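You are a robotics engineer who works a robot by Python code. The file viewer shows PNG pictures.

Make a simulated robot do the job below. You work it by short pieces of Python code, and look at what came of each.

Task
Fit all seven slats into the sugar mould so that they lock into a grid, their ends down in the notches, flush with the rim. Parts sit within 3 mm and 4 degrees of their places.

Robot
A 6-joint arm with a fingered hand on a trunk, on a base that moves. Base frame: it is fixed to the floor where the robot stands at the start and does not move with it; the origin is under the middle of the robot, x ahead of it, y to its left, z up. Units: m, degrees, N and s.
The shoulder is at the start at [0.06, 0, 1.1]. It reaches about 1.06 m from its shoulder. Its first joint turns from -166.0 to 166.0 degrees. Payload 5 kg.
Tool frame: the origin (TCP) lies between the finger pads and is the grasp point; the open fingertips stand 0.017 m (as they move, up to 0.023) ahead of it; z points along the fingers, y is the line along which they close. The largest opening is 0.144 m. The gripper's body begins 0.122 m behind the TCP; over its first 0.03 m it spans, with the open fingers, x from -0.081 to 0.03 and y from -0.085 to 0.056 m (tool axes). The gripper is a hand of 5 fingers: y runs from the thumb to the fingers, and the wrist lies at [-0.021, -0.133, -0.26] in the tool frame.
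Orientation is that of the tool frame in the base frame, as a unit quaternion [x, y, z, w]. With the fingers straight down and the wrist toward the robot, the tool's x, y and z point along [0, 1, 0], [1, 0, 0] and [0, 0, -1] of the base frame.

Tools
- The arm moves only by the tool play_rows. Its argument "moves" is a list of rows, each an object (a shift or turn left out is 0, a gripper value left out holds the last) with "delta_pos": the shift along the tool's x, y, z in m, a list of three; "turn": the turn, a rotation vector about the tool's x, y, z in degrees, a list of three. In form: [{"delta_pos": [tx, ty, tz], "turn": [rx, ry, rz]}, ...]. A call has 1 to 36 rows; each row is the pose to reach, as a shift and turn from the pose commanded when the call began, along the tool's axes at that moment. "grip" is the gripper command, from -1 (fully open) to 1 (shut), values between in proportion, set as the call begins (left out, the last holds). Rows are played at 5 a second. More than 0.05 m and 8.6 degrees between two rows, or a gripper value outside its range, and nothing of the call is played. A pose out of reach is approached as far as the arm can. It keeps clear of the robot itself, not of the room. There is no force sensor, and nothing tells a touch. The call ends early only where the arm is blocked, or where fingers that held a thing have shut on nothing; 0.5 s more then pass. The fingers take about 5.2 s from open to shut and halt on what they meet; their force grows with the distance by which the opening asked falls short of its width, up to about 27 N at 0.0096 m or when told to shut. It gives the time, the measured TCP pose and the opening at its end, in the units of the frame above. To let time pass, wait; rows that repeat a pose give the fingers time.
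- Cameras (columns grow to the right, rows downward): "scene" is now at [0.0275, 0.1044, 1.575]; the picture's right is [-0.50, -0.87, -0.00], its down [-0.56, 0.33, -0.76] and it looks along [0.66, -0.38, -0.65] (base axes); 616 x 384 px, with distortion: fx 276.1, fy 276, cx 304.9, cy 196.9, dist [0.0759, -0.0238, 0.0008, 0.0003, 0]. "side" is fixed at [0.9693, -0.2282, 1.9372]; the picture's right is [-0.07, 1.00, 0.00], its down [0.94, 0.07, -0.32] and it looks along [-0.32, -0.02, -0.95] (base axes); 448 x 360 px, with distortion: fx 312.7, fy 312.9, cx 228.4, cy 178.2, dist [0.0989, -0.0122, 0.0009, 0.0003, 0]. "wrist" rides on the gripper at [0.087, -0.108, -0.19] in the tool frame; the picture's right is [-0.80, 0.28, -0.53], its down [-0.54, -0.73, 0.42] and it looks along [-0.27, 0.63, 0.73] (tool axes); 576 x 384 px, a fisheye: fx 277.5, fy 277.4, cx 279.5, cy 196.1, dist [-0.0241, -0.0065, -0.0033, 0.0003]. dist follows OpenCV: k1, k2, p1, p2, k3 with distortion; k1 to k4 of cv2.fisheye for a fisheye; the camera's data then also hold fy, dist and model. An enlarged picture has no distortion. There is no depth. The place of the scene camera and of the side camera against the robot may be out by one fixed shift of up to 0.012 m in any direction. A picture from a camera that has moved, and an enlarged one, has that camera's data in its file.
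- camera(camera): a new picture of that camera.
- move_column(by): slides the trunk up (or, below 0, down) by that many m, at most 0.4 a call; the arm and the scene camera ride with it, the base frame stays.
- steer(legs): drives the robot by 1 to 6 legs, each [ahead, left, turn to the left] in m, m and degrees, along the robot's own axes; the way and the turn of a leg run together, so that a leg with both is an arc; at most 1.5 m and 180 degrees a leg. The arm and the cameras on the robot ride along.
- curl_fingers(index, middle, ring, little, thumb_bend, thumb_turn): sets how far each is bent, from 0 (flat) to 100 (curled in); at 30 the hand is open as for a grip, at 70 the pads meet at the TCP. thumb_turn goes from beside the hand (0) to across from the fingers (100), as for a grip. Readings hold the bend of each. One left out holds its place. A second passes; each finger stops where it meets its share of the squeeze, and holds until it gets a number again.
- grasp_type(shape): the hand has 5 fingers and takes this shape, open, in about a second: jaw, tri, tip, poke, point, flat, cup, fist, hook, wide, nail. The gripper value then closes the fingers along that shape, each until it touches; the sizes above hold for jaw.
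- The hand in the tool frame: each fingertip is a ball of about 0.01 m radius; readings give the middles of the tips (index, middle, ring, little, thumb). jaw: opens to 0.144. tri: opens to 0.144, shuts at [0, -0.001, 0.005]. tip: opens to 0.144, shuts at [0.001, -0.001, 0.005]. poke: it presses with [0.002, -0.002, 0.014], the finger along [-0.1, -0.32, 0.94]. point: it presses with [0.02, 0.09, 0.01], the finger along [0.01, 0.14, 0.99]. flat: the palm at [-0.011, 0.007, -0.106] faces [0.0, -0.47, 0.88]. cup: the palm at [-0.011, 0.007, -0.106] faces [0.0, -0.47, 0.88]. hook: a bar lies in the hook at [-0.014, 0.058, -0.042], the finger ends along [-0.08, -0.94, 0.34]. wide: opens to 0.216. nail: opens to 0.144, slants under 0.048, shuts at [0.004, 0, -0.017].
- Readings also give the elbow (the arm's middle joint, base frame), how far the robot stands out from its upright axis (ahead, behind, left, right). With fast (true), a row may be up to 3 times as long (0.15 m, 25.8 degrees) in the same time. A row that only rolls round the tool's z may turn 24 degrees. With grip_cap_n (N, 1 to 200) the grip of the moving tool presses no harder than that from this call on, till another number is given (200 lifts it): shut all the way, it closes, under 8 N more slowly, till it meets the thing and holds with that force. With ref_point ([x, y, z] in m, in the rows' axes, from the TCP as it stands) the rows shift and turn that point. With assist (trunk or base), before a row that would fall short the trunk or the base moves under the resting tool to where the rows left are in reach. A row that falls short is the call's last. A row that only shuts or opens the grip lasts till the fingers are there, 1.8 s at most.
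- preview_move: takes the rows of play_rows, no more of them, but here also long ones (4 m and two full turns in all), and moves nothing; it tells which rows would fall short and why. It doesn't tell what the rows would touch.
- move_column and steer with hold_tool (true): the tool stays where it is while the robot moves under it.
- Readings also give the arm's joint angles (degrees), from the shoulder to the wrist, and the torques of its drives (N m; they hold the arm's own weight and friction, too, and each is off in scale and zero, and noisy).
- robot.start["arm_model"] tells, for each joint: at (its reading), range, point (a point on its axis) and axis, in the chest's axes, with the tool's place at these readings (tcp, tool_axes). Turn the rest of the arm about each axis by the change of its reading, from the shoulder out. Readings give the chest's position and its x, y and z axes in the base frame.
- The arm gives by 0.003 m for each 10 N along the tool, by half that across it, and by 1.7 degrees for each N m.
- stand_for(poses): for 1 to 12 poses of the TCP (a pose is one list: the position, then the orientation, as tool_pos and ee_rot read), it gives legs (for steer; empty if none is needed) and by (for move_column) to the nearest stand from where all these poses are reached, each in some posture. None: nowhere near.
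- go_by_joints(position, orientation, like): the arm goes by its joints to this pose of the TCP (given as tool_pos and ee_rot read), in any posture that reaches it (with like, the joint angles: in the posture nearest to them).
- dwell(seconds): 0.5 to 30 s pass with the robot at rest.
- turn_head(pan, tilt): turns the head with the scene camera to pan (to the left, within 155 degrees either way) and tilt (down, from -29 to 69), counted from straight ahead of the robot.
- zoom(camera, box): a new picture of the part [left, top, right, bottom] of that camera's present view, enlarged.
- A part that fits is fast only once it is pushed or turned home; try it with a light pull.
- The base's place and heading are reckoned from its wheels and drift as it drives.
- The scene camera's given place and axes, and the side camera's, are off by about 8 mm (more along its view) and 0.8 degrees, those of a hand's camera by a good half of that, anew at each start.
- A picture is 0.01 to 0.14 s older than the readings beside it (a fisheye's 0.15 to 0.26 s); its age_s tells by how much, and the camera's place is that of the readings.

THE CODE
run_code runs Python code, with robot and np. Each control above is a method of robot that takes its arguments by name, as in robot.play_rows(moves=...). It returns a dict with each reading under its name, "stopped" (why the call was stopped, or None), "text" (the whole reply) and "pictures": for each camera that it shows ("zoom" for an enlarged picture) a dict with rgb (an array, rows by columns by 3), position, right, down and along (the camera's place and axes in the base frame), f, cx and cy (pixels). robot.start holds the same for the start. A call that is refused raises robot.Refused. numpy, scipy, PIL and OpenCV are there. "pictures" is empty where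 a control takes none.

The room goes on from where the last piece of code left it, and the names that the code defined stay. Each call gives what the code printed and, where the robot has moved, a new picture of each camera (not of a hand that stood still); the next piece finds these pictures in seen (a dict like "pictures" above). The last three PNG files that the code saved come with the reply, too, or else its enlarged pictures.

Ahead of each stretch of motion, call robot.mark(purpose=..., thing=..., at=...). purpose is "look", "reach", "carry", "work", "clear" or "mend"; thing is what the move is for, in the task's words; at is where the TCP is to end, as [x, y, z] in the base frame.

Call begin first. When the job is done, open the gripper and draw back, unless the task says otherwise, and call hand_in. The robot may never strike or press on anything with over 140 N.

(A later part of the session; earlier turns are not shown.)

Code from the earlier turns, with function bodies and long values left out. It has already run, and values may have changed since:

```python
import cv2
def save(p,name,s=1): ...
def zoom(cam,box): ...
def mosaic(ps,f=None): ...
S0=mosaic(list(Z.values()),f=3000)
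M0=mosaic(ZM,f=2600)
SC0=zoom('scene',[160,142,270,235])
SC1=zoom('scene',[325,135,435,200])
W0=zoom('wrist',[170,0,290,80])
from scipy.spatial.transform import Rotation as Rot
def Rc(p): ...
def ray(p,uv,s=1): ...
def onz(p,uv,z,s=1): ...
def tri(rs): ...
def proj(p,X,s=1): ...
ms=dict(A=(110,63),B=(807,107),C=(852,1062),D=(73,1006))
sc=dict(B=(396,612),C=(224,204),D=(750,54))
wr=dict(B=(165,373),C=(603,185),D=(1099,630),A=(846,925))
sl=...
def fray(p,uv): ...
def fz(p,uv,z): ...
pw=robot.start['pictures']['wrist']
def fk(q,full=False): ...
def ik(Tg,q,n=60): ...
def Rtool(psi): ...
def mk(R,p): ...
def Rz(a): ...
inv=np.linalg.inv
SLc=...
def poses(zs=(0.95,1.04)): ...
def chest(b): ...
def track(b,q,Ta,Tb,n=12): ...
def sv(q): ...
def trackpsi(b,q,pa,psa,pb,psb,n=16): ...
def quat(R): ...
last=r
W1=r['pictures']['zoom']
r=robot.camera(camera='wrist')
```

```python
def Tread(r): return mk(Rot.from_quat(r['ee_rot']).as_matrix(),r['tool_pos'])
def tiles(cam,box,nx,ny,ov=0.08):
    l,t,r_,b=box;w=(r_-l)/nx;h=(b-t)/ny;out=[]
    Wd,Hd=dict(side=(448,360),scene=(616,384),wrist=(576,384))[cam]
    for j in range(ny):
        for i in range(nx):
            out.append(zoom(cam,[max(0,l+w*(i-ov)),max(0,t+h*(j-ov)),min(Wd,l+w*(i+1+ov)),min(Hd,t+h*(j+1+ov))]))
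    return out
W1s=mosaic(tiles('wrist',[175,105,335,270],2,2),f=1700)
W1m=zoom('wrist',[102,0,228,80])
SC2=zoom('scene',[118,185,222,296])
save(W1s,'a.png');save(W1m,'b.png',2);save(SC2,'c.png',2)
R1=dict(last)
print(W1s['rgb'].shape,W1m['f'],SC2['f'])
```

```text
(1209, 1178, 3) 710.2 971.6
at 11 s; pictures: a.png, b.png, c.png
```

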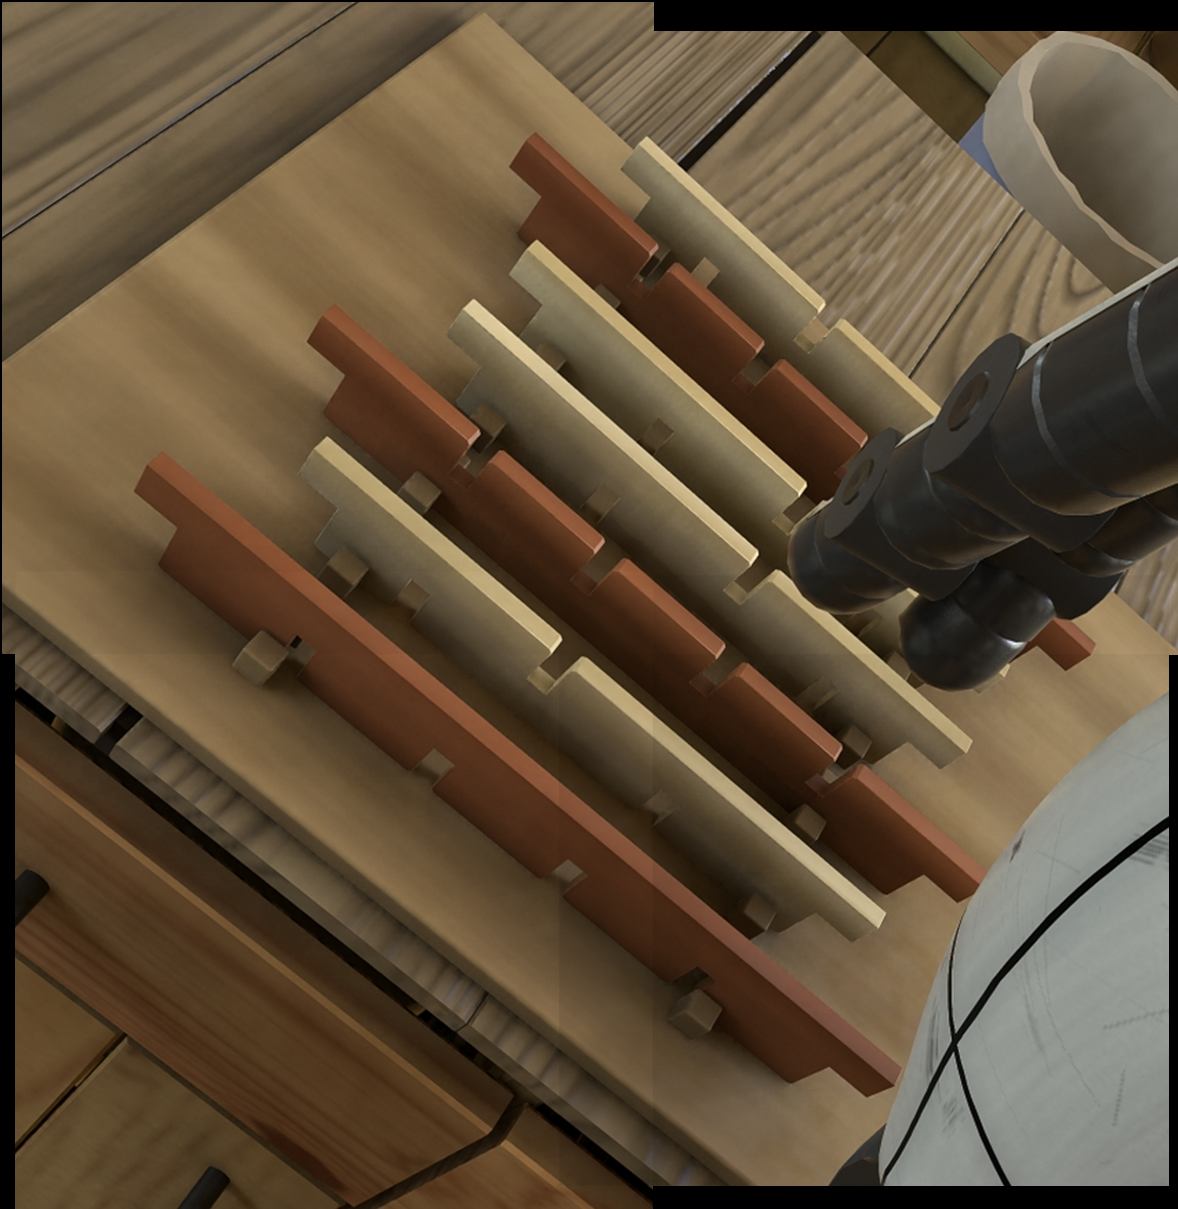

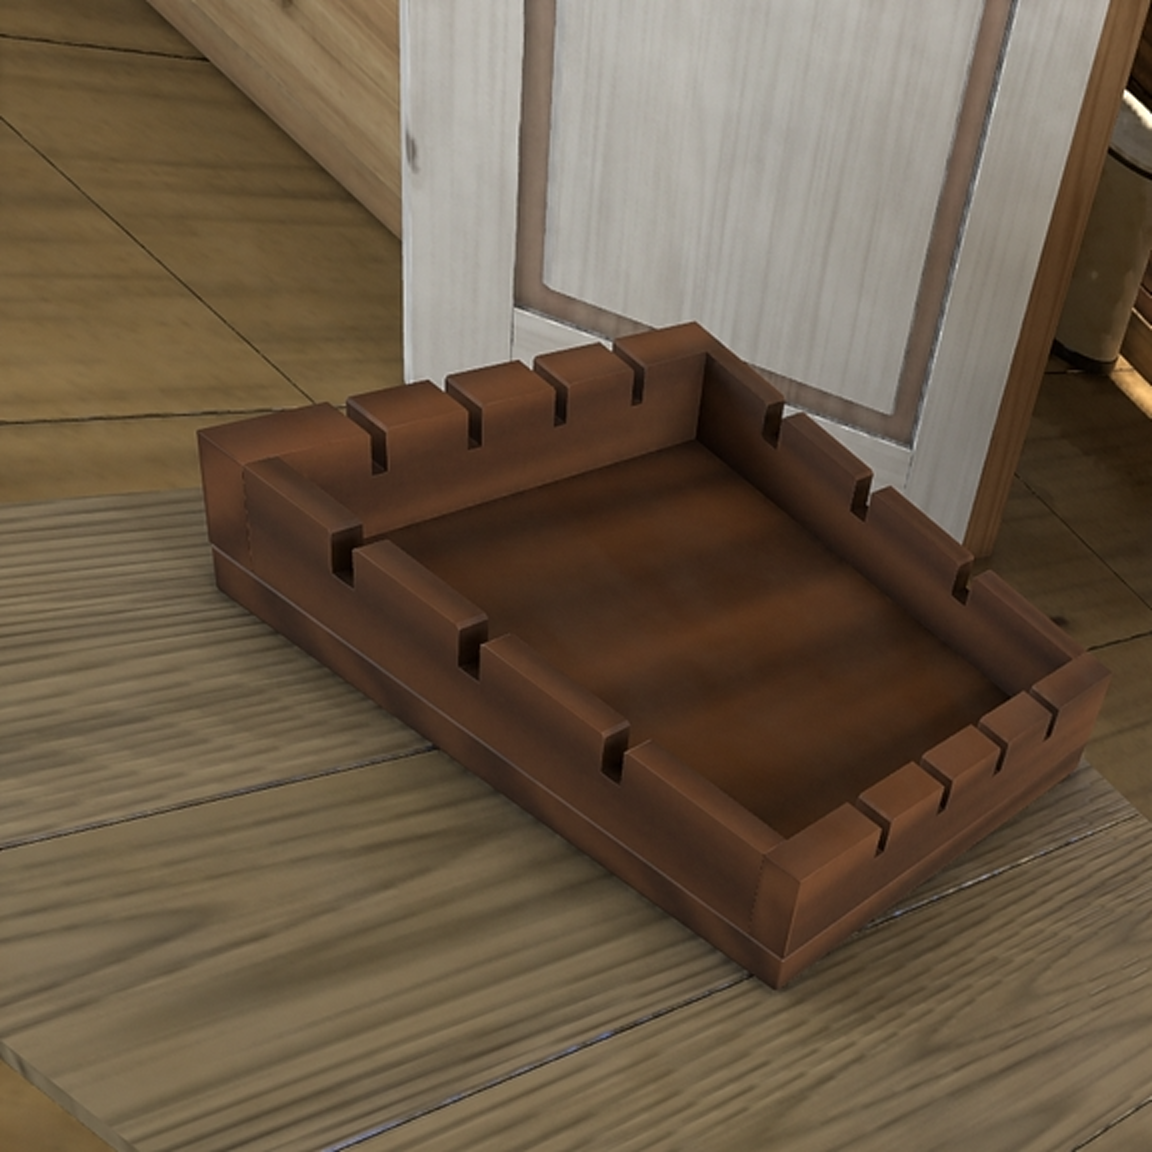

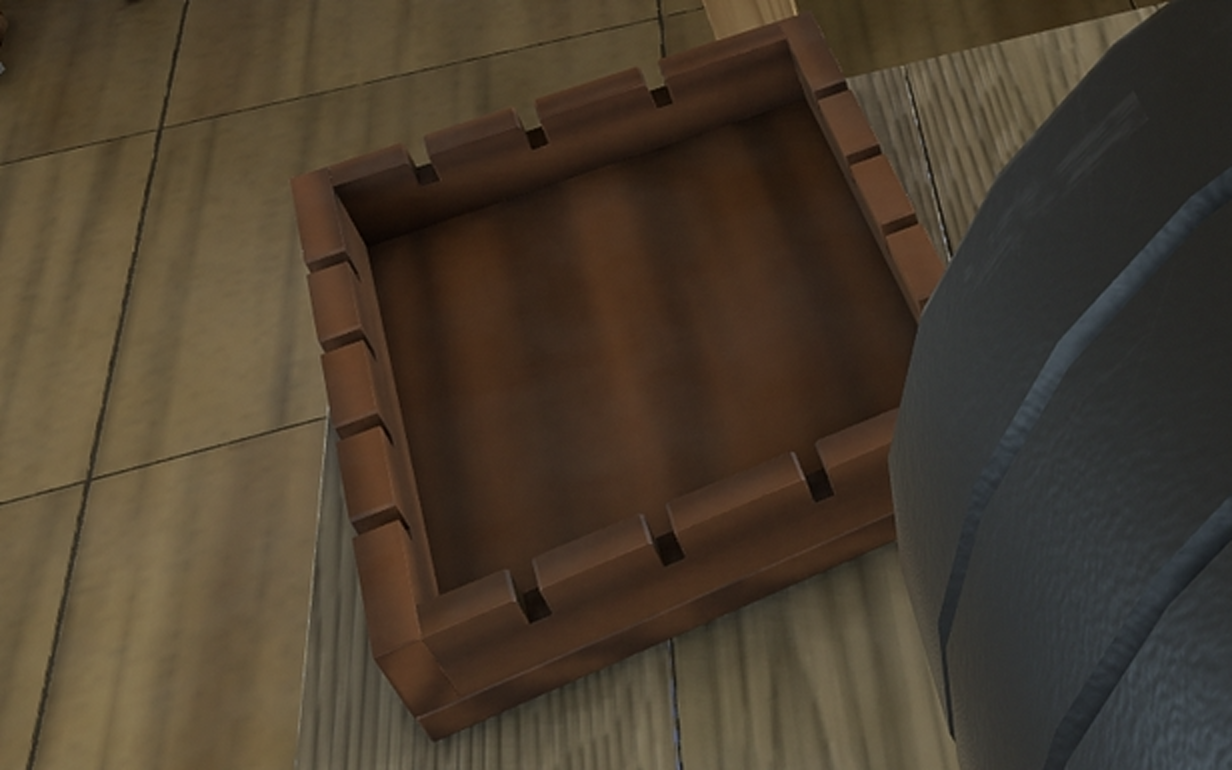

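```python
from scipy.ndimage import map_coordinates, gaussian_filter
def ex(v): return mk(cv2.Rodrigues(np.array(v[3:6],float))[0],v[:3])
def lg(T): return np.r_[T[:3,3],Rot.from_matrix(T[:3,:3]).as_rotvec()]
def show(T): 
    return 'p(mm) %s rpy %s'%(np.round(T[:3,3]*1000,1),np.round(Rot.from_matrix(T[:3,:3]).as_euler('xyz',degrees=True),2))
X=dict(LL=.329,LS=.265,t=.008,H=.05,he=.022,BL=.29,BS=.226,ws=.0092,ds=.025,dsd=.025,c=.0015,p=.06,a1=-.045,a2=.02,a3=.074,ML=.33,MW=.265,tw=.017,Hm=.05,Ht=.068,wn=.0092,dn=.022,cn=.0015)
SHAPE=list(X);X={k:np.array([v]) for k,v in X.items()}
B0={}  # base poses of objects
B0['M']=mk(Rz(0.25),[0.908,-0.032,0.96])
for k in range(1,8): B0[f's{k}']=mk(Rz(81+(180 if k in(4,5) else 0)),[*SLc[k],0.955])
for k in B0: X[k]=np.zeros(6)
for k in('side','scene','wrist'): X['cal_'+k]=np.zeros(6)
KIND={'s1':'D','s3':'U','s6':'U','s2':'S','s4':'S','s5':'S','s7':'S','M':'M'}
def opose(n,X): return B0[n]@ex(X[n])
def prisms(kind,X):
    g={k:X[k][0] for k in SHAPE};out=[]
    def upslots(us,w,d,c):
        o=[]
        for u in us:o+=[(u-w/2-c,0),(u-w/2,-c),(u-w/2,-d),(u+w/2,-d),(u+w/2,-c),(u+w/2+c,0)]
        return o
    P4=[g['p']*i for i in(-1.5,-.5,.5,1.5)]
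    if kind=='M':
        for sg in(-1,1):
            L=g['ML']/2;out.append(([(-L,0)]+upslots(P4,g['wn'],g['dn'],g['cn'])+[(L,0),(L,-g['Hm']),(-L,-g['Hm'])],g['tw'],mk(np.eye(3),[0,sg*(g['MW']-g['tw'])/2,0])))
            L=g['MW']/2-g['tw'];out.append(([(-L,0)]+upslots([g['a1'],g['a2'],g['a3']],g['wn'],g['dn'],g['cn'])+[(L,0),(L,-g['Hm']),(-L,-g['Hm'])],g['tw'],mk(np.array([[0,-1,0],[1,0,0],[0,0,1.]]),[sg*(g['ML']-g['tw'])/2,0,0])))
        L=g['ML']/2;out.append(([(-L,-g['Hm']),(L,-g['Hm']),(L,-g['Ht']),(-L,-g['Ht'])],g['MW'],np.eye(4)))
        return out
    L,B=(g['LS']/2,g['BS']/2) if kind=='S' else (g['LL']/2,g['BL']/2)
    up={'S':[g['a2']],'U':P4,'D':[]}[kind];dn={'S':[g['a1'],g['a3']],'U':[],'D':P4}[kind];H=g['H']
    pr=[(-L,0)]+upslots(up,g['ws'],g['ds'],g['c'])+[(L,0),(L,-g['he']),(B,-g['he']),(B,-H)]+[(u,-H-w) for u,w in upslots(dn,g['ws'],g['dsd'],g['c'])[::-1]]+[(-B,-H),(-B,-g['he']),(-L,-g['he'])]
    return [(pr,g['t'],np.eye(4))]
_ec={}
def edges(kind,X):
    key=(kind,)+tuple(X[k][0] for k in SHAPE)
    if key in _ec:return _ec[key]
    A=[];Bb=[]
    for pr,t,T in prisms(kind,X):
        pr=np.array(pr);n=len(pr)
        f=[np.c_[pr[:,0],np.full(n,s*t/2),pr[:,1]]@T[:3,:3].T+T[:3,3] for s in(-1,1)]
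        A+=[f[0],f[1],f[0]];Bb+=[np.roll(f[0],-1,0),np.roll(f[1],-1,0),f[1]]
    if len(_ec)>500:_ec.clear()
    _ec[key]=(np.vstack(A),np.vstack(Bb));return _ec[key]
def inpoly(pr,u,w):
    ins=np.zeros(u.shape,bool);n=len(pr)
    for i in range(n):
        (a,b),(c,d)=pr[i],pr[(i+1)%n]
        if b!=d: ins^=((b>w)!=(d>w))&(u<(c-a)*(w-b)/(d-b)+a)
    return ins
def visible(Pw,C,objs,X):
    vis=np.ones(len(Pw),bool)
    for n in objs:
        To=opose(n,X)
        for pr,t,T in prisms(KIND[n],X):
            Ti=inv(To@T);p=Pw@Ti[:3,:3].T+Ti[:3,3];c=Ti[:3,:3]@C+Ti[:3,3];d=c-p;d/=np.linalg.norm(d,axis=1)[:,None]
            pa=np.array(pr);lo=np.array([pa[:,0].min(),-t/2,pa[:,1].min()]);hi=np.array([pa[:,0].max(),t/2,pa[:,1].max()])
            with np.errstate(all='ignore'): t1=(lo-p)/d;t2=(hi-p)/d
            ta=np.maximum(np.minimum(t1,t2).max(1),4e-4);tb=np.maximum(t1,t2).min(1);m=np.where((tb>ta)&vis)[0]
            if len(m)==0:continue
            s=ta[m,None]+(tb-ta)[m,None]*np.linspace(.01,.99,7)
            vis[m[inpoly(pr,p[m,0,None]+s*d[m,0,None],p[m,2,None]+s*d[m,2,None]).any(1)]]=False
    return vis
V={}
TC=inv(Tread(robot.start))@mk(Rc(pw),pw['position'])
def addview(name,kind,pics,objs,r=None):
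    p=pics[0];V[name]=dict(kind=kind,pics=pics,objs=list(objs),Tn=mk(Rc(p),p['position']),r=r,masks=[[] for _ in pics],pts=[],obs=[]);X['v_'+name]=np.zeros(6)
def vpose(name,X):
    v=V[name]
    if v['kind']=='wrist': return v['Tn']@inv(TC)@ex(X['v_'+name])@TC@ex(X['cal_wrist'])
    if v['kind']=='side': return v['Tn']@ex(X['cal_side'])
    return v['Tn']@ex(X['v_'+name])@ex(X['cal_scene'])
def pj(p,Tco,Pl):
    c=Pl@Tco[:3,:3].T+Tco[:3,3];return np.c_[c[:,0]/c[:,2]*p['f']+p['cx'],c[:,1]/c[:,2]*p['f']+p['cy']]
def samples(name,i,n,step=5):
    v=V[name];p=v['pics'][i];Tv=vpose(name,X);To=opose(n,X);Tco=inv(Tv)@To
    A,Bb=edges(KIND[n],X);a=pj(p,Tco,A);b=pj(p,Tco,Bb);L=np.linalg.norm(b-a,axis=1)
    ok=((A@Tco[2,:3]+Tco[2,3])>.02)&((Bb@Tco[2,:3]+Tco[2,3])>.02)
    ei=[];ss=[]
    for e in np.where((L>7)&ok)[0]:
        m=int(min(max(1,(L[e]-4)//step),120));ei+=[e]*m;ss+=list((2+(np.arange(m)+.5)/m*(L[e]-4))/L[e])
    ei=np.array(ei,int);ss=np.array(ss);Pl=A[ei]+(Bb-A)[ei]*ss[:,None];uv=pj(p,Tco,Pl)
    H,W=p['rgb'].shape[:2];k=(uv[:,0]>8)&(uv[:,0]<W-9)&(uv[:,1]>8)&(uv[:,1]<H-9)
    ei,ss,Pl,uv=ei[k],ss[k],Pl[k],uv[k]
    k=visible(Pl@To[:3,:3].T+To[:3,3],Tv[:3,3],v['objs'],X)
    if 'bad' not in p: p['bad']=badmask(p)
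    k&=~p['bad'][uv[:,1].astype(int),uv[:,0].astype(int)]
    ei,ss,uv=ei[k],ss[k],uv[k];d=(b-a)[ei]/L[ei,None]
    return ei,ss,uv,d
def badmask(p):
    im=cv2.GaussianBlur(p['rgb'].astype(np.float32),(0,0),1.5)
    m=((im[...,0]-im[...,2])/(im[...,0]+8)<0.14).astype(np.uint8)
    m=cv2.morphologyEx(m,cv2.MORPH_OPEN,np.ones((9,9),np.uint8))
    return cv2.dilate(m,np.ones((7,7),np.uint8))>0
def match(name,rng=6,objs=None,thr=0.025):
    v=V[name];v['obs']=[]
    for i,p in enumerate(v['pics']):
        if 'lg' not in p: p['lg']=np.stack([gaussian_filter(p['rgb'][...,c].astype(np.float32),0.8) for c in range(3)])
        for n in (objs or v['objs']):
            if n not in v['objs']:continue
            ei,ss,uv,d=samples(name,i,n)
            if len(ei)==0:continue
            nr=np.c_[-d[:,1],d[:,0]];o=np.arange(-rng-1,rng+1.01,.5)
            prof=0
            for tt in(-2,0,2):
                q=uv[:,None]+nr[:,None]*o[None,:,None]+d[:,None]*tt
                prof=prof+np.stack([map_coordinates(p['lg'][c],[q[...,1],q[...,0]],order=1,mode='nearest') for c in range(3)],-1)/3
            g=np.linalg.norm(prof[:,2:]-prof[:,:-2],axis=-1)/(np.linalg.norm(prof.mean(1),axis=-1)[:,None]+25);oo=o[1:-1]
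            pk=(g[:,1:-1]>=g[:,:-2])&(g[:,1:-1]>g[:,2:]);sc=g[:,1:-1]*pk*np.exp(-.5*(oo[1:-1]/(rng*.7))**2)
            j=sc.argmax(1)+1;ar=np.arange(len(j));g0,g1,g2=g[ar,j-1],g[ar,j],g[ar,j+1]
            k=(sc.max(1)>0)&(g1>thr)
            off=oo[j]+.5*np.clip(.5*(g0-g2)/(g0-2*g1+g2-1e-9),-.5,.5)
            if k.sum(): v['obs'].append((i,n,ei[k],(uv+nr*off[:,None])[k],np.clip(g1[k]/0.08,0,1)))
def vres(name,X,usepts):
    v=V[name];Ti=inv(vpose(name,X));out=[np.zeros(0)]
    if usepts:
        for i,n,Pl,uv in v['pts']: out.append((pj(v['pics'][i],Ti@opose(n,X),np.atleast_2d(Pl(X) if callable(Pl) else Pl))[0]-uv)/2)
    else:
        for i,n,ei,q,w in v['obs']:
            A,Bb=edges(KIND[n],X);T=Ti@opose(n,X);a=pj(v['pics'][i],T,A[ei]);b=pj(v['pics'][i],T,Bb[ei]);d=b-a
            e=((q-a)[:,0]*d[:,1]-(q-a)[:,1]*d[:,0])/np.linalg.norm(d,axis=1);s=ROB[0]
            out.append(0.5*w*np.sign(e)*s*np.sqrt(np.log1p((e/s)**2)))
    return np.concatenate(out)
ROB=[1.0];dg=np.pi/180
PRI={'cal_side':(np.zeros(6),np.r_[[.012]*3,[.7*dg]*3]),'cal_scene':(np.zeros(6),np.r_[[.01]*3,[.6*dg]*3]),'cal_wrist':(np.zeros(6),np.r_[[.003]*3,[.35*dg]*3])}
for k in SHAPE: PRI[k]=(X[k].copy(),np.array([.004 if X[k][0]>.015 or X[k][0]<0 else .001]))
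def prior(k,X):
    if k in PRI: return (X[k]-PRI[k][0])/PRI[k][1]
    if k.startswith('v_'): return X[k]/np.r_[[.0007]*3,[.1*dg]*3]
    if k in LEVEL: return opose(k,X)[2,:2]/(LEVEL[k]*dg)
    return X[k]/np.r_[[.05]*3,[.3]*3]
LEVEL={'M':np.array([.02,.02]),**{f's{k}':np.array([.02,1.]) for k in range(1,8)}}
def solve(views,keys,usepts=False,it=6,extra=None):
    sz=[len(X[k]) for k in keys];of=np.r_[0,np.cumsum(sz)]
    def dep(k,n): return k in SHAPE or k in V[n]['objs'] or k=='v_'+n or k=='cal_'+V[n]['kind']
    def rest(): return np.concatenate([prior(k,X) for k in keys]+([extra(X)] if extra else []))
    for _ in range(it):
        r0=[vres(n,X,usepts) for n in views]+[rest()];ro=np.r_[0,np.cumsum([len(r) for r in r0])]
        J=np.zeros((ro[-1],of[-1]))
        for ki,k in enumerate(keys):
            for j in range(sz[ki]):
                old=X[k][j];X[k][j]=old+1e-6
                for vi,n in enumerate(views):
                    if dep(k,n): J[ro[vi]:ro[vi+1],of[ki]+j]=(vres(n,X,usepts)-r0[vi])/1e-6
                J[ro[-2]:,of[ki]+j]=(rest()-r0[-1])/1e-6;X[k][j]=old
        r=np.concatenate(r0);Hh=J.T@J;dx=-np.linalg.solve(Hh,J.T@r);old={k:X[k].copy() for k in keys}
        for st in(1,.5,.25,.1,0):
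            for ki,k in enumerate(keys):X[k]=old[k]+st*dx[of[ki]:of[ki+1]]
            c=sum((vres(n,X,usepts)**2).sum() for n in views)+(rest()**2).sum()
            if c<=r@r:break
        if r@r-c<1e-4*c:break
    sd=np.sqrt(np.diag(inv(Hh)));return {k:sd[of[i]:of[i+1]] for i,k in enumerate(keys)},c,len(r)
def refine(views,keys,rngs=(8,5,3,2),extra=None,it=4):
    for g in rngs:
        ROB[0]=max(.6,g/3)
        for n in views:match(n,g)
        out=solve(views,keys,it=it,extra=extra)
    return out
def overlay(name,i,fn,s=1,gam=.7):
    p=V[name]['pics'][i];im=(255*(p['rgb']/255.)**gam).astype(np.uint8);im=cv2.resize(im,None,fx=s,fy=s,interpolation=cv2.INTER_CUBIC)
    for n in V[name]['objs']:
        for q in samples(name,i,n,step=4)[2]: cv2.circle(im,tuple(int(round(x*16)) for x in (q+.5)*s-.5),14,(0,255,255) if n=='M' else (0,255,0),-1,cv2.LINE_AA,4)
    if fn: save(im,fn)
    return im
ALL=['M']+[f's{k}' for k in range(1,8)]
addview('side0','side',[S0,M0],ALL);addview('w1','wrist',[W1s,W1m],ALL,R1);addview('sc1','scene',[SC2],['M']);addview('w0','wrist',[W0],['M']);addview('sc0','scene',[SC0,SC1],ALL)
for k in('v_w0','v_sc0'):PRI[k]=(np.zeros(6),np.r_[[.005]*3,[.3*dg]*3])
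cs=dict(A=(-1,-1),B=(-1,1),C=(1,1),D=(1,-1))
def mc(k): return lambda X:np.array([cs[k][0]*X['ML'][0]/2,cs[k][1]*X['MW'][0]/2,0])
def se(n,sg): return lambda X:np.array([sg*X['LS' if KIND[n]=='S' else 'LL'][0]/2,0,0])
h2=lambda uv:(np.array(uv)+.5)/2-.5
for k,uv in ms.items():V['side0']['pts'].append((1,'M',mc(k),np.array(uv)))
for k,uv in sc.items():V['sc0']['pts'].append((0,'M',mc(k),h2(uv)))
for k,uv in wr.items():V['w0']['pts'].append((0,'M',mc(k),h2(uv)))
for k,uv in dict(B=(197,431),C=(696,322),D=(1111,672),A=(801,879)).items():V['w1']['pts'].append((1,'M',mc(k),h2(uv)))
for k,uv in dict(B=(375,657),C=(291,179),D=(812,13)).items():V['sc1']['pts'].append((0,'M',mc(k),h2(uv)))
for k,pts in sl.items():
    sg=-1 if k in(4,5) else 1
    V['side0']['pts']+=[(0,f's{k}',se(f's{k}',-sg),np.array(pts[0])),(0,f's{k}',se(f's{k}',sg),np.array(pts[-1]))]
for k,sg,uv in[(1,1,(156,457)),(2,1,(322,442)),(3,1,(328,309)),(4,-1,(469,304)),(5,-1,(532,244)),(6,1,(532,136)),(7,1,(642,140)),(2,-1,(882,922)),(4,1,(969,748)),(6,-1,(1093,650))]:
    V['w1']['pts'].append((0,f's{k}',se(f's{k}',sg),np.array(uv)))
for k,sg,uv in[(7,-1,(631,189)),(6,-1,(778,235)),(5,1,(784,317)),(4,1,(867,387))]:V['sc0']['pts'].append((1,f's{k}',se(f's{k}',sg),h2(uv)))
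VS=['side0','w1','sc1','w0','sc0'];CAL=['cal_side','cal_scene','cal_wrist']
keys=ALL+CAL+['v_w1','v_sc1','v_w0','v_sc0']
sd,c,n=solve(VS,keys+['LL','LS','ML','MW'],True);print(c,n)
import time;t=time.time()
sd,c,n=refine(VS,keys+SHAPE,rngs=(6,4,3));print(c,n,time.time()-t)
print({k:round(X[k][0]*1000,2) for k in SHAPE})
for k in ALL:print(k,show(opose(k,X)),sd[k][:3]*1000)
for k in CAL:print(k,show(ex(X[k])))
overlay('side0',0,'a.png');overlay('w1',0,'b.png');overlay('w1',1,'c.png',2);
```

```text
17.188184604171518 154
825.3187712879638 12809 3.883436679840088
{'LL': np.float64(330.18), 'LS': np.float64(265.82), 't': np.float64(8.15), 'H': np.float64(49.35), 'he': np.float64(17.1), 'BL': np.float64(293.13), 'BS': np.float64(228.48), 'ws': np.float64(9.1), 'ds': np.float64(22.34), 'dsd': np.float64(27.18), 'c': np.float64(0.19), 'p': np.float64(60.81), 'a1': np.float64(-44.79), 'a2': np.float64(20.11), 'a3': np.float64(74.75), 'ML': np.float64(332.75), 'MW': np.float64(267.51), 'tw': np.float64(18.08), 'Hm': np.float64(44.73), 'Ht': np.float64(63.11), 'wn': np.float64(8.96), 'dn': np.float64(17.07), 'cn': np.float64(0.01)}
M p(mm) [923.4 -18.1 945.4] rpy [-0.   -0.    0.74] [4.6395 4.5145 3.7999]
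s1 p(mm) [ 485.6 -531.8  938.5] rpy [ 2.59 -0.   81.51] [3.1553 3.1978 3.8033]
s2 p(mm) [ 533.7 -538.9  938.5] rpy [ 2.19  0.   81.47] [3.244  3.2987 3.8031]
s3 p(mm) [ 581.7 -546.1  938.3] rpy [ 2.34 -0.   81.47] [3.3445 3.4123 3.8044]
s4 p(mm) [ 629.8 -553.5  938.4] rpy [ -1.73  -0.   -98.56] [3.458  3.5366 3.8069]
s5 p(mm) [ 677.9 -560.8  938.3] rpy [ -1.45   0.   -98.54] [3.5792 3.6706 3.8103]
s6 p(mm) [ 726.  -567.8  938.3] rpy [ 1.16  0.   81.45] [3.7062 3.8134 3.8139]
s7 p(mm) [ 774.  -575.   938.3] rpy [ 0.87  0.   81.47] [3.8445 3.9641 3.8184]
cal_side p(mm) [11.2 20.6  0.7] rpy [ 0.04 -0.13 -0.51]
cal_scene p(mm) [ -5.8  14.  -11.8] rpy [0.05 0.56 0.63]
cal_wrist p(mm) [-0.7 -2.7  0.7] rpy [-0.24 -0.78 -0.08]
at 11 s; pictures: a.png, b.png, c.png
```

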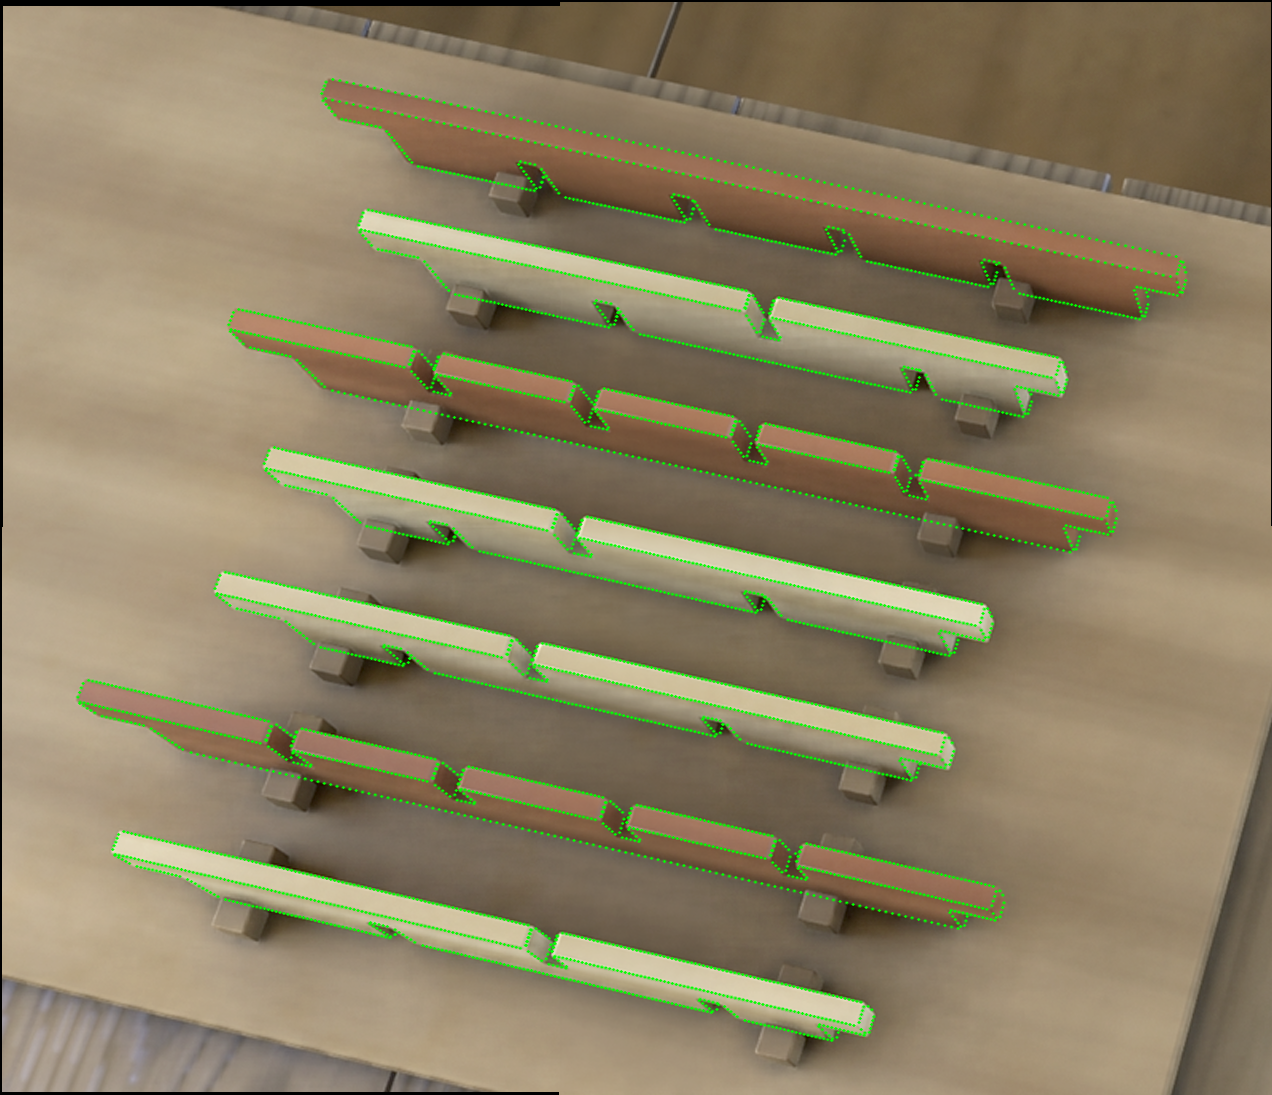

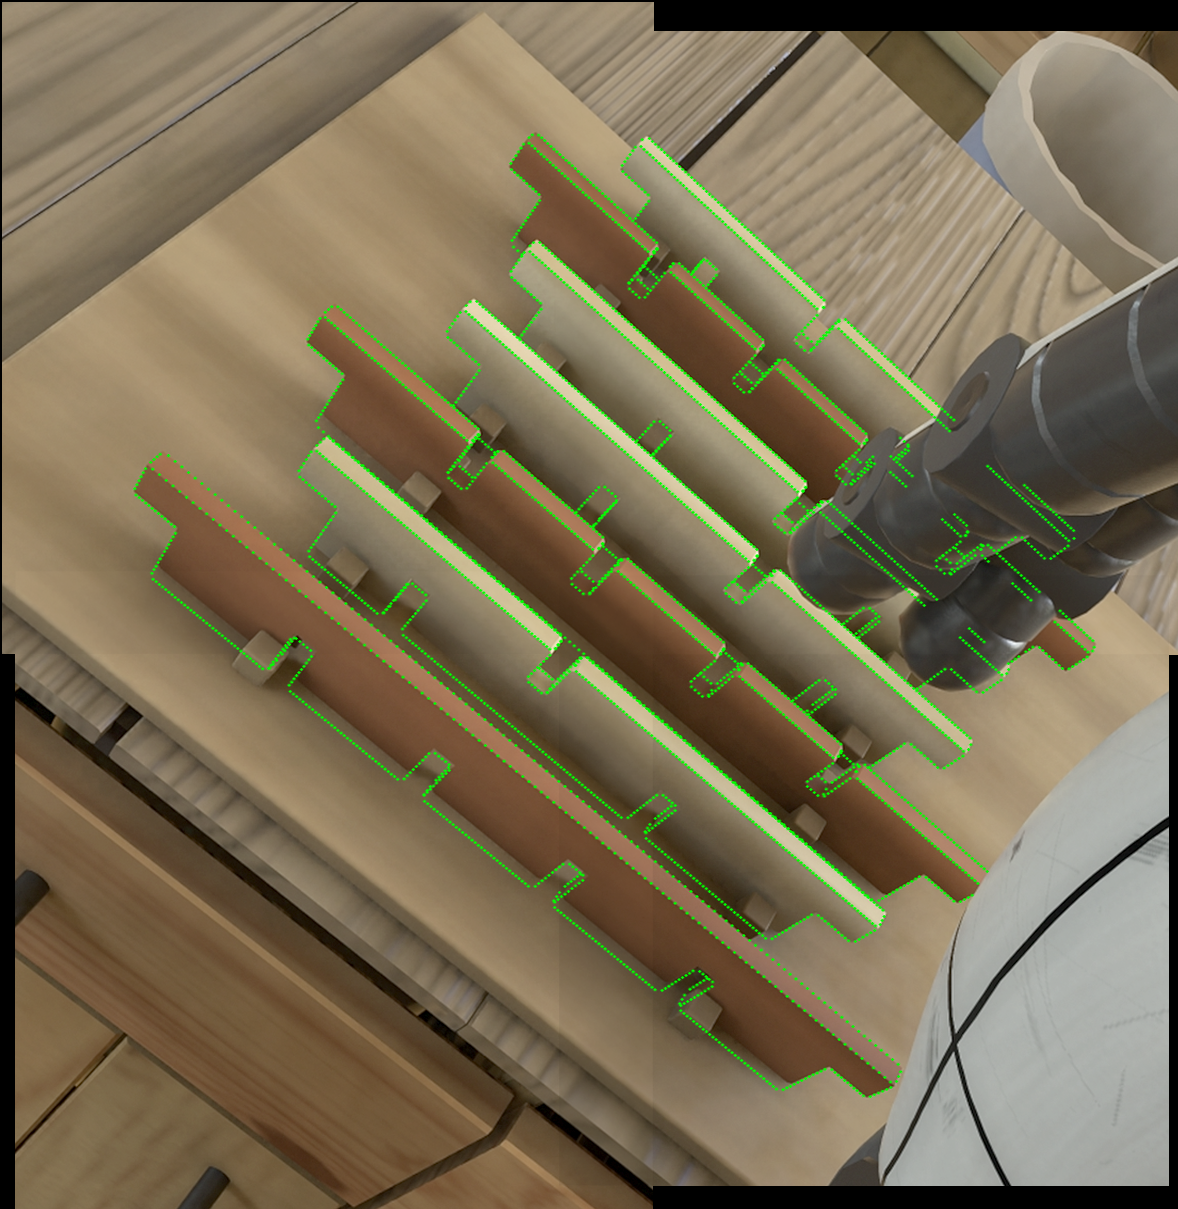

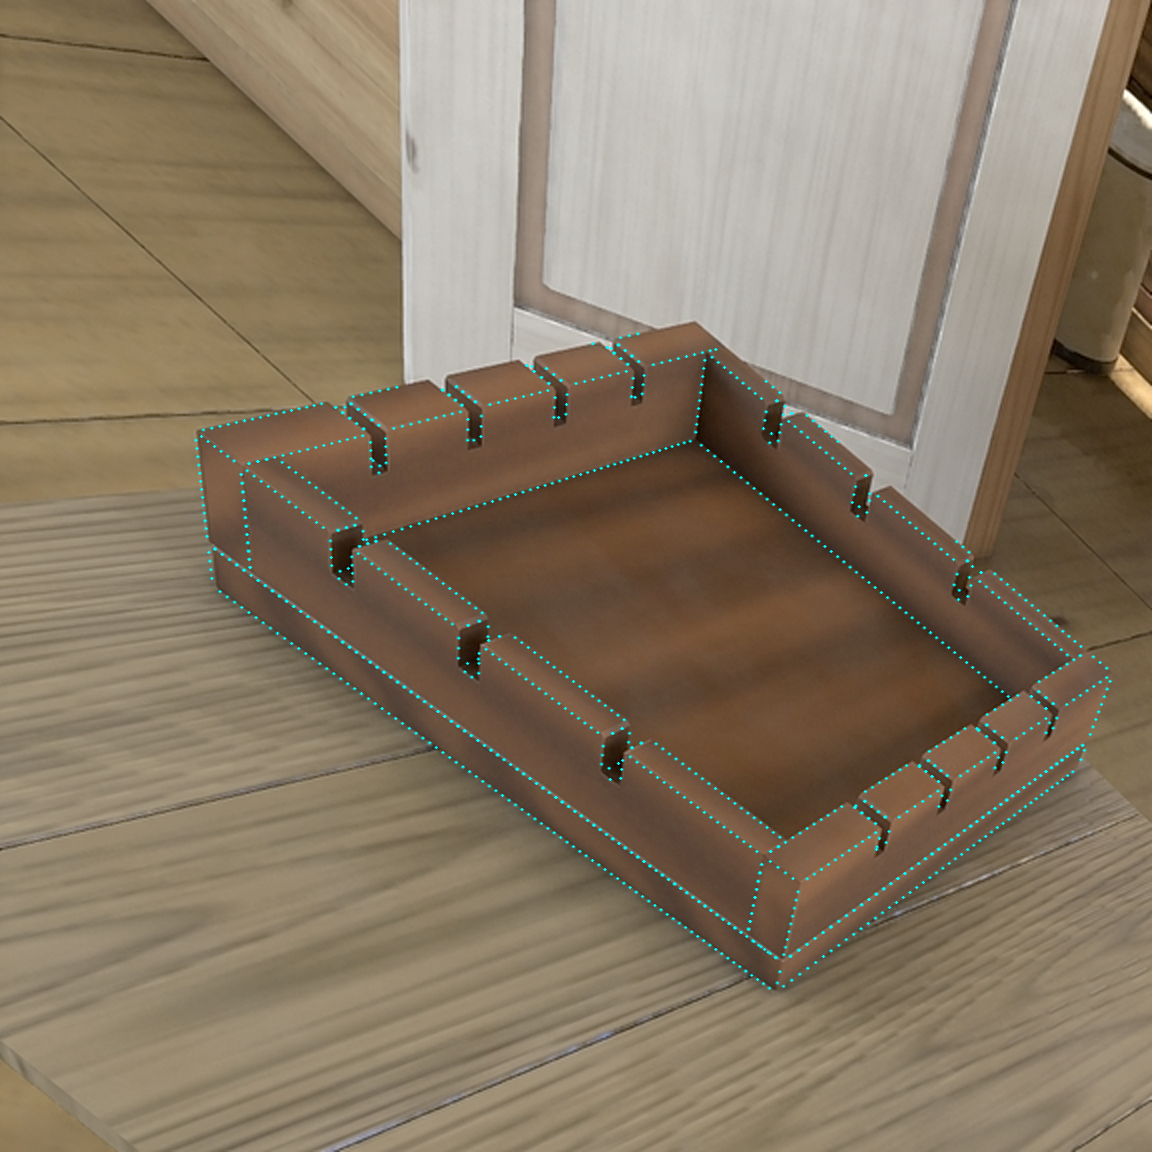

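```python
for k,v in dict(H=.0443,dsd=.0223,ds=.0223,c=.0012,cn=.0012,he=.017,dn=.017,Hm=.0446,Ht=.063,tw=.018).items(): X[k][0]=v;PRI[k]=(np.array([v]),np.array([.002 if v>.01 else .00002]))
for k in range(1,8): X[f's{k}'][3:5]=0;LEVEL[f's{k}']=np.array([.02,.05])
sd,c,n=refine(VS,keys+SHAPE,rngs=(5,3,2,2));print(c,n)
print({k:round(float(X[k][0])*1000,2) for k in SHAPE})
for k in ALL:print(k,show(opose(k,X)),sd[k][:3]*1000)
for k in CAL+['v_w1','v_w0','v_sc0','v_sc1']:print(k,show(ex(X[k])))
overlay('w1',0,'b.png');
print(show(TC))
```

```text
391.62049108855314 12473
{'LL': 330.05, 'LS': 265.73, 't': 8.08, 'H': 44.07, 'he': 17.42, 'BL': 293.5, 'BS': 228.97, 'ws': 9.18, 'ds': 22.74, 'dsd': 22.55, 'c': 1.2, 'p': 60.79, 'a1': -44.57, 'a2': 20.27, 'a3': 74.9, 'ML': 332.25, 'MW': 267.01, 'tw': 18.03, 'Hm': 45.2, 'Ht': 63.51, 'wn': 9.14, 'dn': 17.62, 'cn': 1.21}
M p(mm) [923.9 -17.4 946.8] rpy [-0.   -0.01  0.78] [4.4481 4.4024 3.7275]
s1 p(mm) [ 486.7 -530.8  939.3] rpy [ 0.04 -0.   81.51] [3.0942 3.109  3.7321]
s2 p(mm) [ 534.7 -538.1  939.4] rpy [ 0.01 -0.   81.51] [3.1796 3.1998 3.7316]
s3 p(mm) [ 582.8 -545.2  939.3] rpy [ 0.01 -0.   81.5 ] [3.2756 3.3034 3.7326]
s4 p(mm) [ 630.9 -552.5  939.3] rpy [ -0.01  -0.   -98.54] [3.3856 3.4181 3.7348]
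s5 p(mm) [ 679.  -559.7  939.2] rpy [ -0.    0.  -98.5] [3.5036 3.5423 3.738 ]
s6 p(mm) [ 727.1 -566.8  939.2] rpy [-0.   -0.   81.49] [3.6282 3.6753 3.7414]
s7 p(mm) [ 775.1 -574.   939.3] rpy [-0.   -0.   81.51] [3.7641 3.8162 3.7454]
cal_side p(mm) [12.9 22.6  0.3] rpy [ 0.12 -0.18 -0.55]
cal_scene p(mm) [ -7.   13.8 -10.8] rpy [0.1  0.54 0.59]
cal_wrist p(mm) [-1.  -3.7  1.2] rpy [-0.18 -0.76 -0.09]
v_w1 p(mm) [0.2 0.2 0. ] rpy [0.06 0.02 0.01]
v_w0 p(mm) [1.1 1.9 0.7] rpy [ 0.23  0.04 -0.16]
v_sc0 p(mm) [ 1.2  1.1 -1.9] rpy [-0.01 -0.17 -0.13]
v_sc1 p(mm) [-0.1  0.  -0. ] rpy [0.   0.03 0.03]
p(mm) [  85.6 -105.8 -189.6] rpy [ 30.08  32.3  160.32]
at 11 s; pictures: b.png
```

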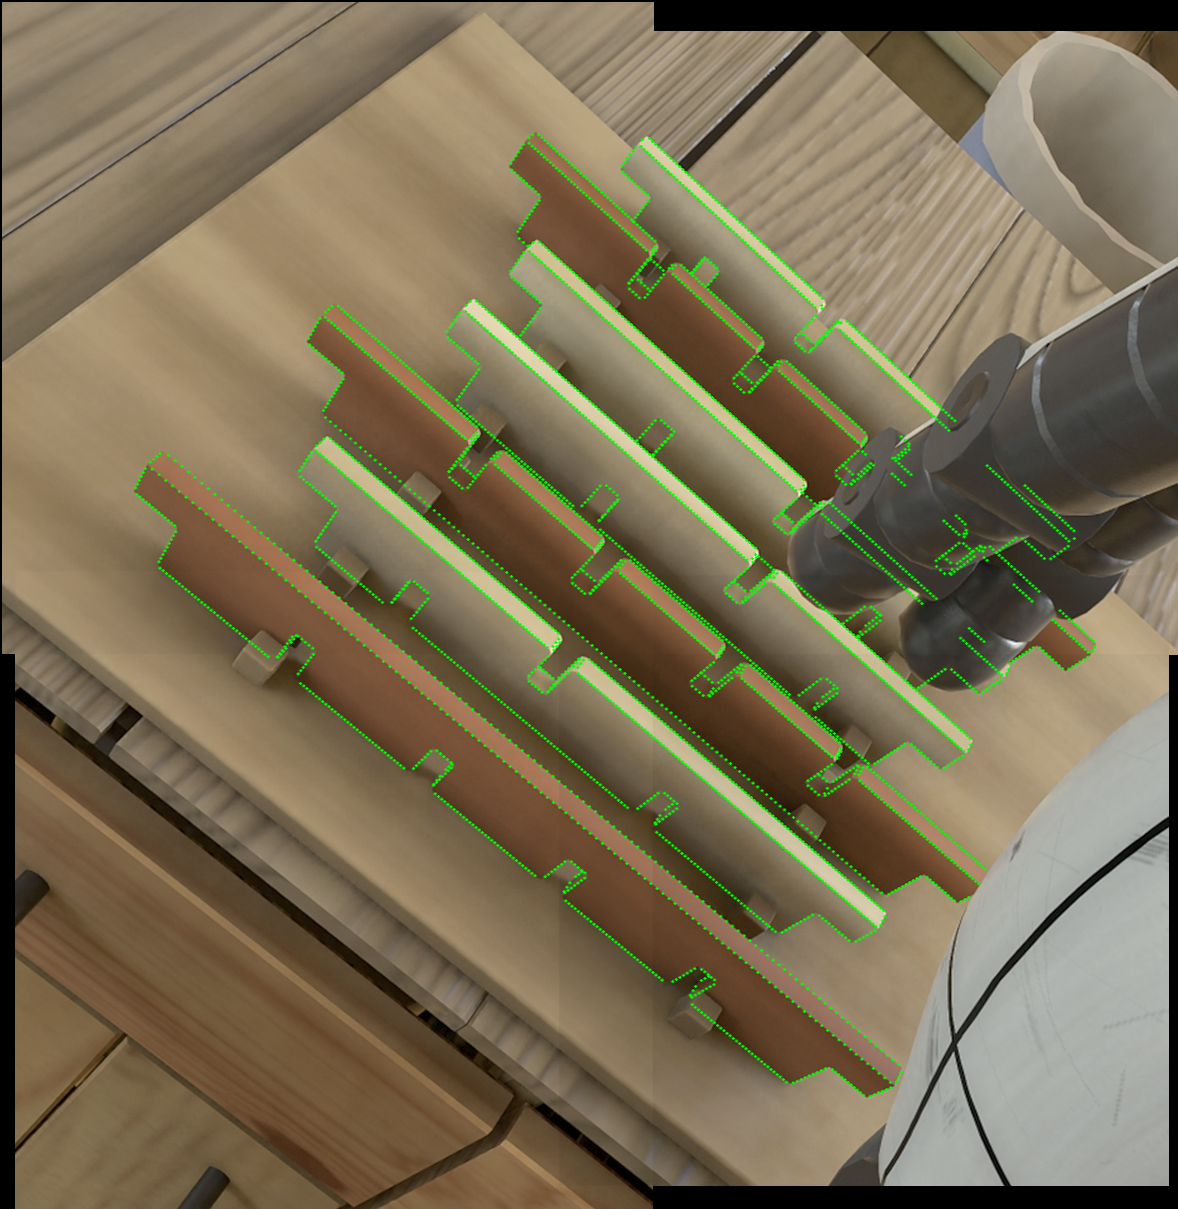

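```python
def Ry(a): return Rot.from_euler('y',a,degrees=True).as_matrix()
def Rx(a): return Rot.from_euler('x',a,degrees=True).as_matrix()
def TP(p,psi,tilt=0): return mk(Rtool(psi)@Ry(-tilt),p)   # tilt>0: wrist leans to tool +x
b=(0.113,-0.186,-0.33,0.061)
print(show(chest(b)@fk(last['joint angles'])),show(Tread(last)))
b=(0.113,-0.186,0.33,0.061)
print(show(chest(b)@fk(last['joint angles'])))
def tr2(q,A,Bp,n=20):
    C=inv(chest(b));em=0;sm=9
    for s in np.linspace(0,1,n+1)[1:]:
        w=np.array(A)*(1-s)+np.array(Bp)*s;q,e=ik(C@TP(w[:3],w[3],w[4]),q);em=max(em,e);sm=min(sm,sv(q))
    return q,round(em,4),round(sm,3),round(sv(q),3)
st=[0.28,-0.51,1.234,0,0];qs=np.array(last['joint angles'])
for tl in(8,12,16):
    a=[0.583,-0.545,0.94,-8.5,tl];o=tr2(qs,st,a);print(tl,'p3',o)
    for y in(-.062,.058):
        for z in(.945,1.02): print('  L',y,z,tr2(o[0],a,[0.924,y,z,90.8,tl]))
for tl in(0,-6,-12):
    a=[0.583,-0.545,0.94,-8.5,tl];o=tr2(qs,st,a);print(tl)
    for z in(.935,1.01): print('  p5r',z,tr2(o[0],a,[0.679,-.56,z,-188.5,tl]))
    for x in(.833,.894,1.015): print('  S',x,tr2(o[0],a,[x,-.017,.945,0.8,tl]))
```

```text
p(mm) [ 277.  -512.2 1234.4] rpy [-180.      0.08   89.67] p(mm) [ 280.2 -510.4 1234.1] rpy [180.    -0.16  90.32]
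p(mm) [ 280.7 -510.3 1234.4] rpy [-180.      0.08   90.33]
8 p3 (array([  49.5649,   16.0429,    0.    ,  123.9774,   65.979 ,   21.9839, -114.0045]), np.float64(0.0), np.float64(0.041), np.float64(0.041))
  L -0.062 0.945 (array([   1.1114,   63.0946,    0.    ,   43.5432,   15.0388,   84.8886, -131.256 ]), np.float64(0.0), np.float64(0.044), np.float64(0.054))
  L -0.062 1.02 (array([   1.1127,   60.0066,    0.    ,   38.6041,   10.4683,   92.9298, -129.2114]), np.float64(0.0), np.float64(0.044), np.float64(0.046))
  L 0.058 0.945 (array([  -8.151 ,   65.7031,    0.    ,   38.7709,   16.2964,   79.8554, -120.5615]), np.float64(0.0), np.float64(0.043), np.float64(0.047))
  L 0.058 1.02 (array([  -8.15  ,   63.2064,    0.    ,   32.8383,   11.3155,   88.2659, -118.2281]), np.float64(0.0), np.float64(0.037), np.float64(0.037))
12 p3 (array([  47.6765,   14.8129,    0.    ,  126.0956,   74.806 ,   16.9505, -121.1116]), np.float64(0.0), np.float64(0.031), np.float64(0.031))
  L -0.062 0.945 (array([   1.1513,   58.3834,    0.    ,   52.3469,   20.0413,   77.239 , -134.1863]), np.float64(0.0), np.float64(0.034), np.float64(0.066))
  L -0.062 1.02 (array([   1.1526,   54.5384,    0.    ,   48.5587,   15.4013,   84.4967, -131.4711]), np.float64(0.0), np.float64(0.034), np.float64(0.061))
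  L 0.058 0.945 (array([  -8.3421,   60.436 ,    0.    ,   48.6216,   21.2995,   71.4708, -123.4591]), np.float64(0.0), np.float64(0.033), np.float64(0.061))
  L 0.058 1.02 (array([  -8.3411,   56.8487,    0.    ,   44.4704,   16.2947,   78.8278, -120.4822]), np.float64(0.0), np.float64(0.034), np.float64(0.055))
16 p3 (array([  45.7006,   13.8247,    0.    ,  128.1088,   89.8732,   12.3635, -134.6266]), np.float64(0.0), np.float64(0.022), np.float64(0.022))
  L -0.062 0.945 (array([   1.1928,   54.6129,    0.    ,   59.578 ,   25.0794,   70.5924, -137.7148]), np.float64(0.0), np.float64(0.025), np.float64(0.075))
  L -0.062 1.02 (array([   1.1941,   50.2814,    0.    ,   56.4193,   20.1202,   77.3314, -134.2587]), np.float64(0.0), np.float64(0.025), np.float64(0.072))
  L 0.058 0.945 (array([  -8.5409,   56.3942,    0.    ,   56.3664,   26.2903,   64.2525, -126.8744]), np.float64(0.0), np.float64(0.025), np.float64(0.07))
  L 0.058 1.02 (array([  -8.5399,   52.2329,    0.    ,   53.017 ,   20.8769,   71.0448, -123.1245]), np.float64(0.0), np.float64(0.025), np.float64(0.067))
0
  p5r 0.935 (array([ 30.5582,  64.975 ,   0.    ,  41.5951, -66.1096, 138.1147, 105.5172]), np.float64(0.0), np.float64(0.008), np.float64(0.036))
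  p5r 1.01 (array([ 30.5602,  61.6973,   0.    ,  37.0304, -80.6941, 155.3576,  89.6567]), np.float64(0.0), np.float64(0.012), np.float64(0.022))
  S 0.833 (array([-15.0961,  30.2719,   0.    , 100.9785, -39.5489,  17.7125,  41.4411]), np.float64(0.0), np.float64(0.01), np.float64(0.037))
  S 0.894 (array([-13.5598,  38.3039,   0.    ,  87.5545, -29.8429,  22.486 ,  27.7768]), np.float64(0.0), np.float64(0.015), np.float64(0.048))
  S 1.015 (array([-11.2583,  59.3136,   0.    ,  50.4743, -21.7911,  39.7381,   7.9955]), np.float64(0.0), np.float64(0.024), np.float64(0.063))
-6
  p5r 0.935 (array([  12.9183,   57.5691,    0.    ,   41.3666,  164.    , -164.    ,   74.1379]), np.float64(0.5846), np.float64(0.006), np.float64(0.045))
  p5r 1.01 (array([ 28.5896,  58.5573,   0.    ,  43.1738, -75.5389, 145.1802, 102.7621]), np.float64(0.0), np.float64(0.011), np.float64(0.033))
  S 0.833 (array([-12.3142,  29.8149,   0.    , 102.3553, -16.0641,  12.4022,  22.6688]), np.float64(0.0), np.float64(0.015), np.float64(0.028))
  S 0.894 (array([-11.0388,  37.825 ,   0.    ,  88.9621, -10.54  ,  18.3755,  13.096 ]), np.float64(0.0), np.float64(0.021), np.float64(0.042))
  S 1.015 (array([ -9.1368,  58.4381,   0.    ,  52.5862, -10.2775,  36.6007,   1.8815]), np.float64(0.0), np.float64(0.032), np.float64(0.068))
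-12
  p5r 0.935 (array([  17.0017,   57.1549,    0.    ,   46.3637,  164.    , -143.2576,   51.068 ]), np.float64(0.4114), np.float64(0.007), np.float64(0.059))
  p5r 1.01 (array([ 26.6089,  56.354 ,   0.    ,  48.0048, -74.0104, 138.6002, 112.571 ]), np.float64(0.0), np.float64(0.009), np.float64(0.042))
  S 0.833 (array([ -9.5305,  29.8277,   0.    , 103.4639,  23.2272,  10.5616, -13.7586]), np.float64(0.0), np.float64(0.02), np.float64(0.023))
  S 0.894 (array([-8.5257, 37.7865,  0.    , 90.0862, 14.5471, 16.7054, -8.7072]), np.float64(0.0), np.float64(0.028), np.float64(0.037))
  S 1.015 (array([-7.0332, 58.0565,  0.    , 54.2139,  2.269 , 34.6548, -6.0444]), np.float64(0.0), np.float64(0.04), np.float64(0.069))
at 11 s; pictures: none, as the robot has not moved
```

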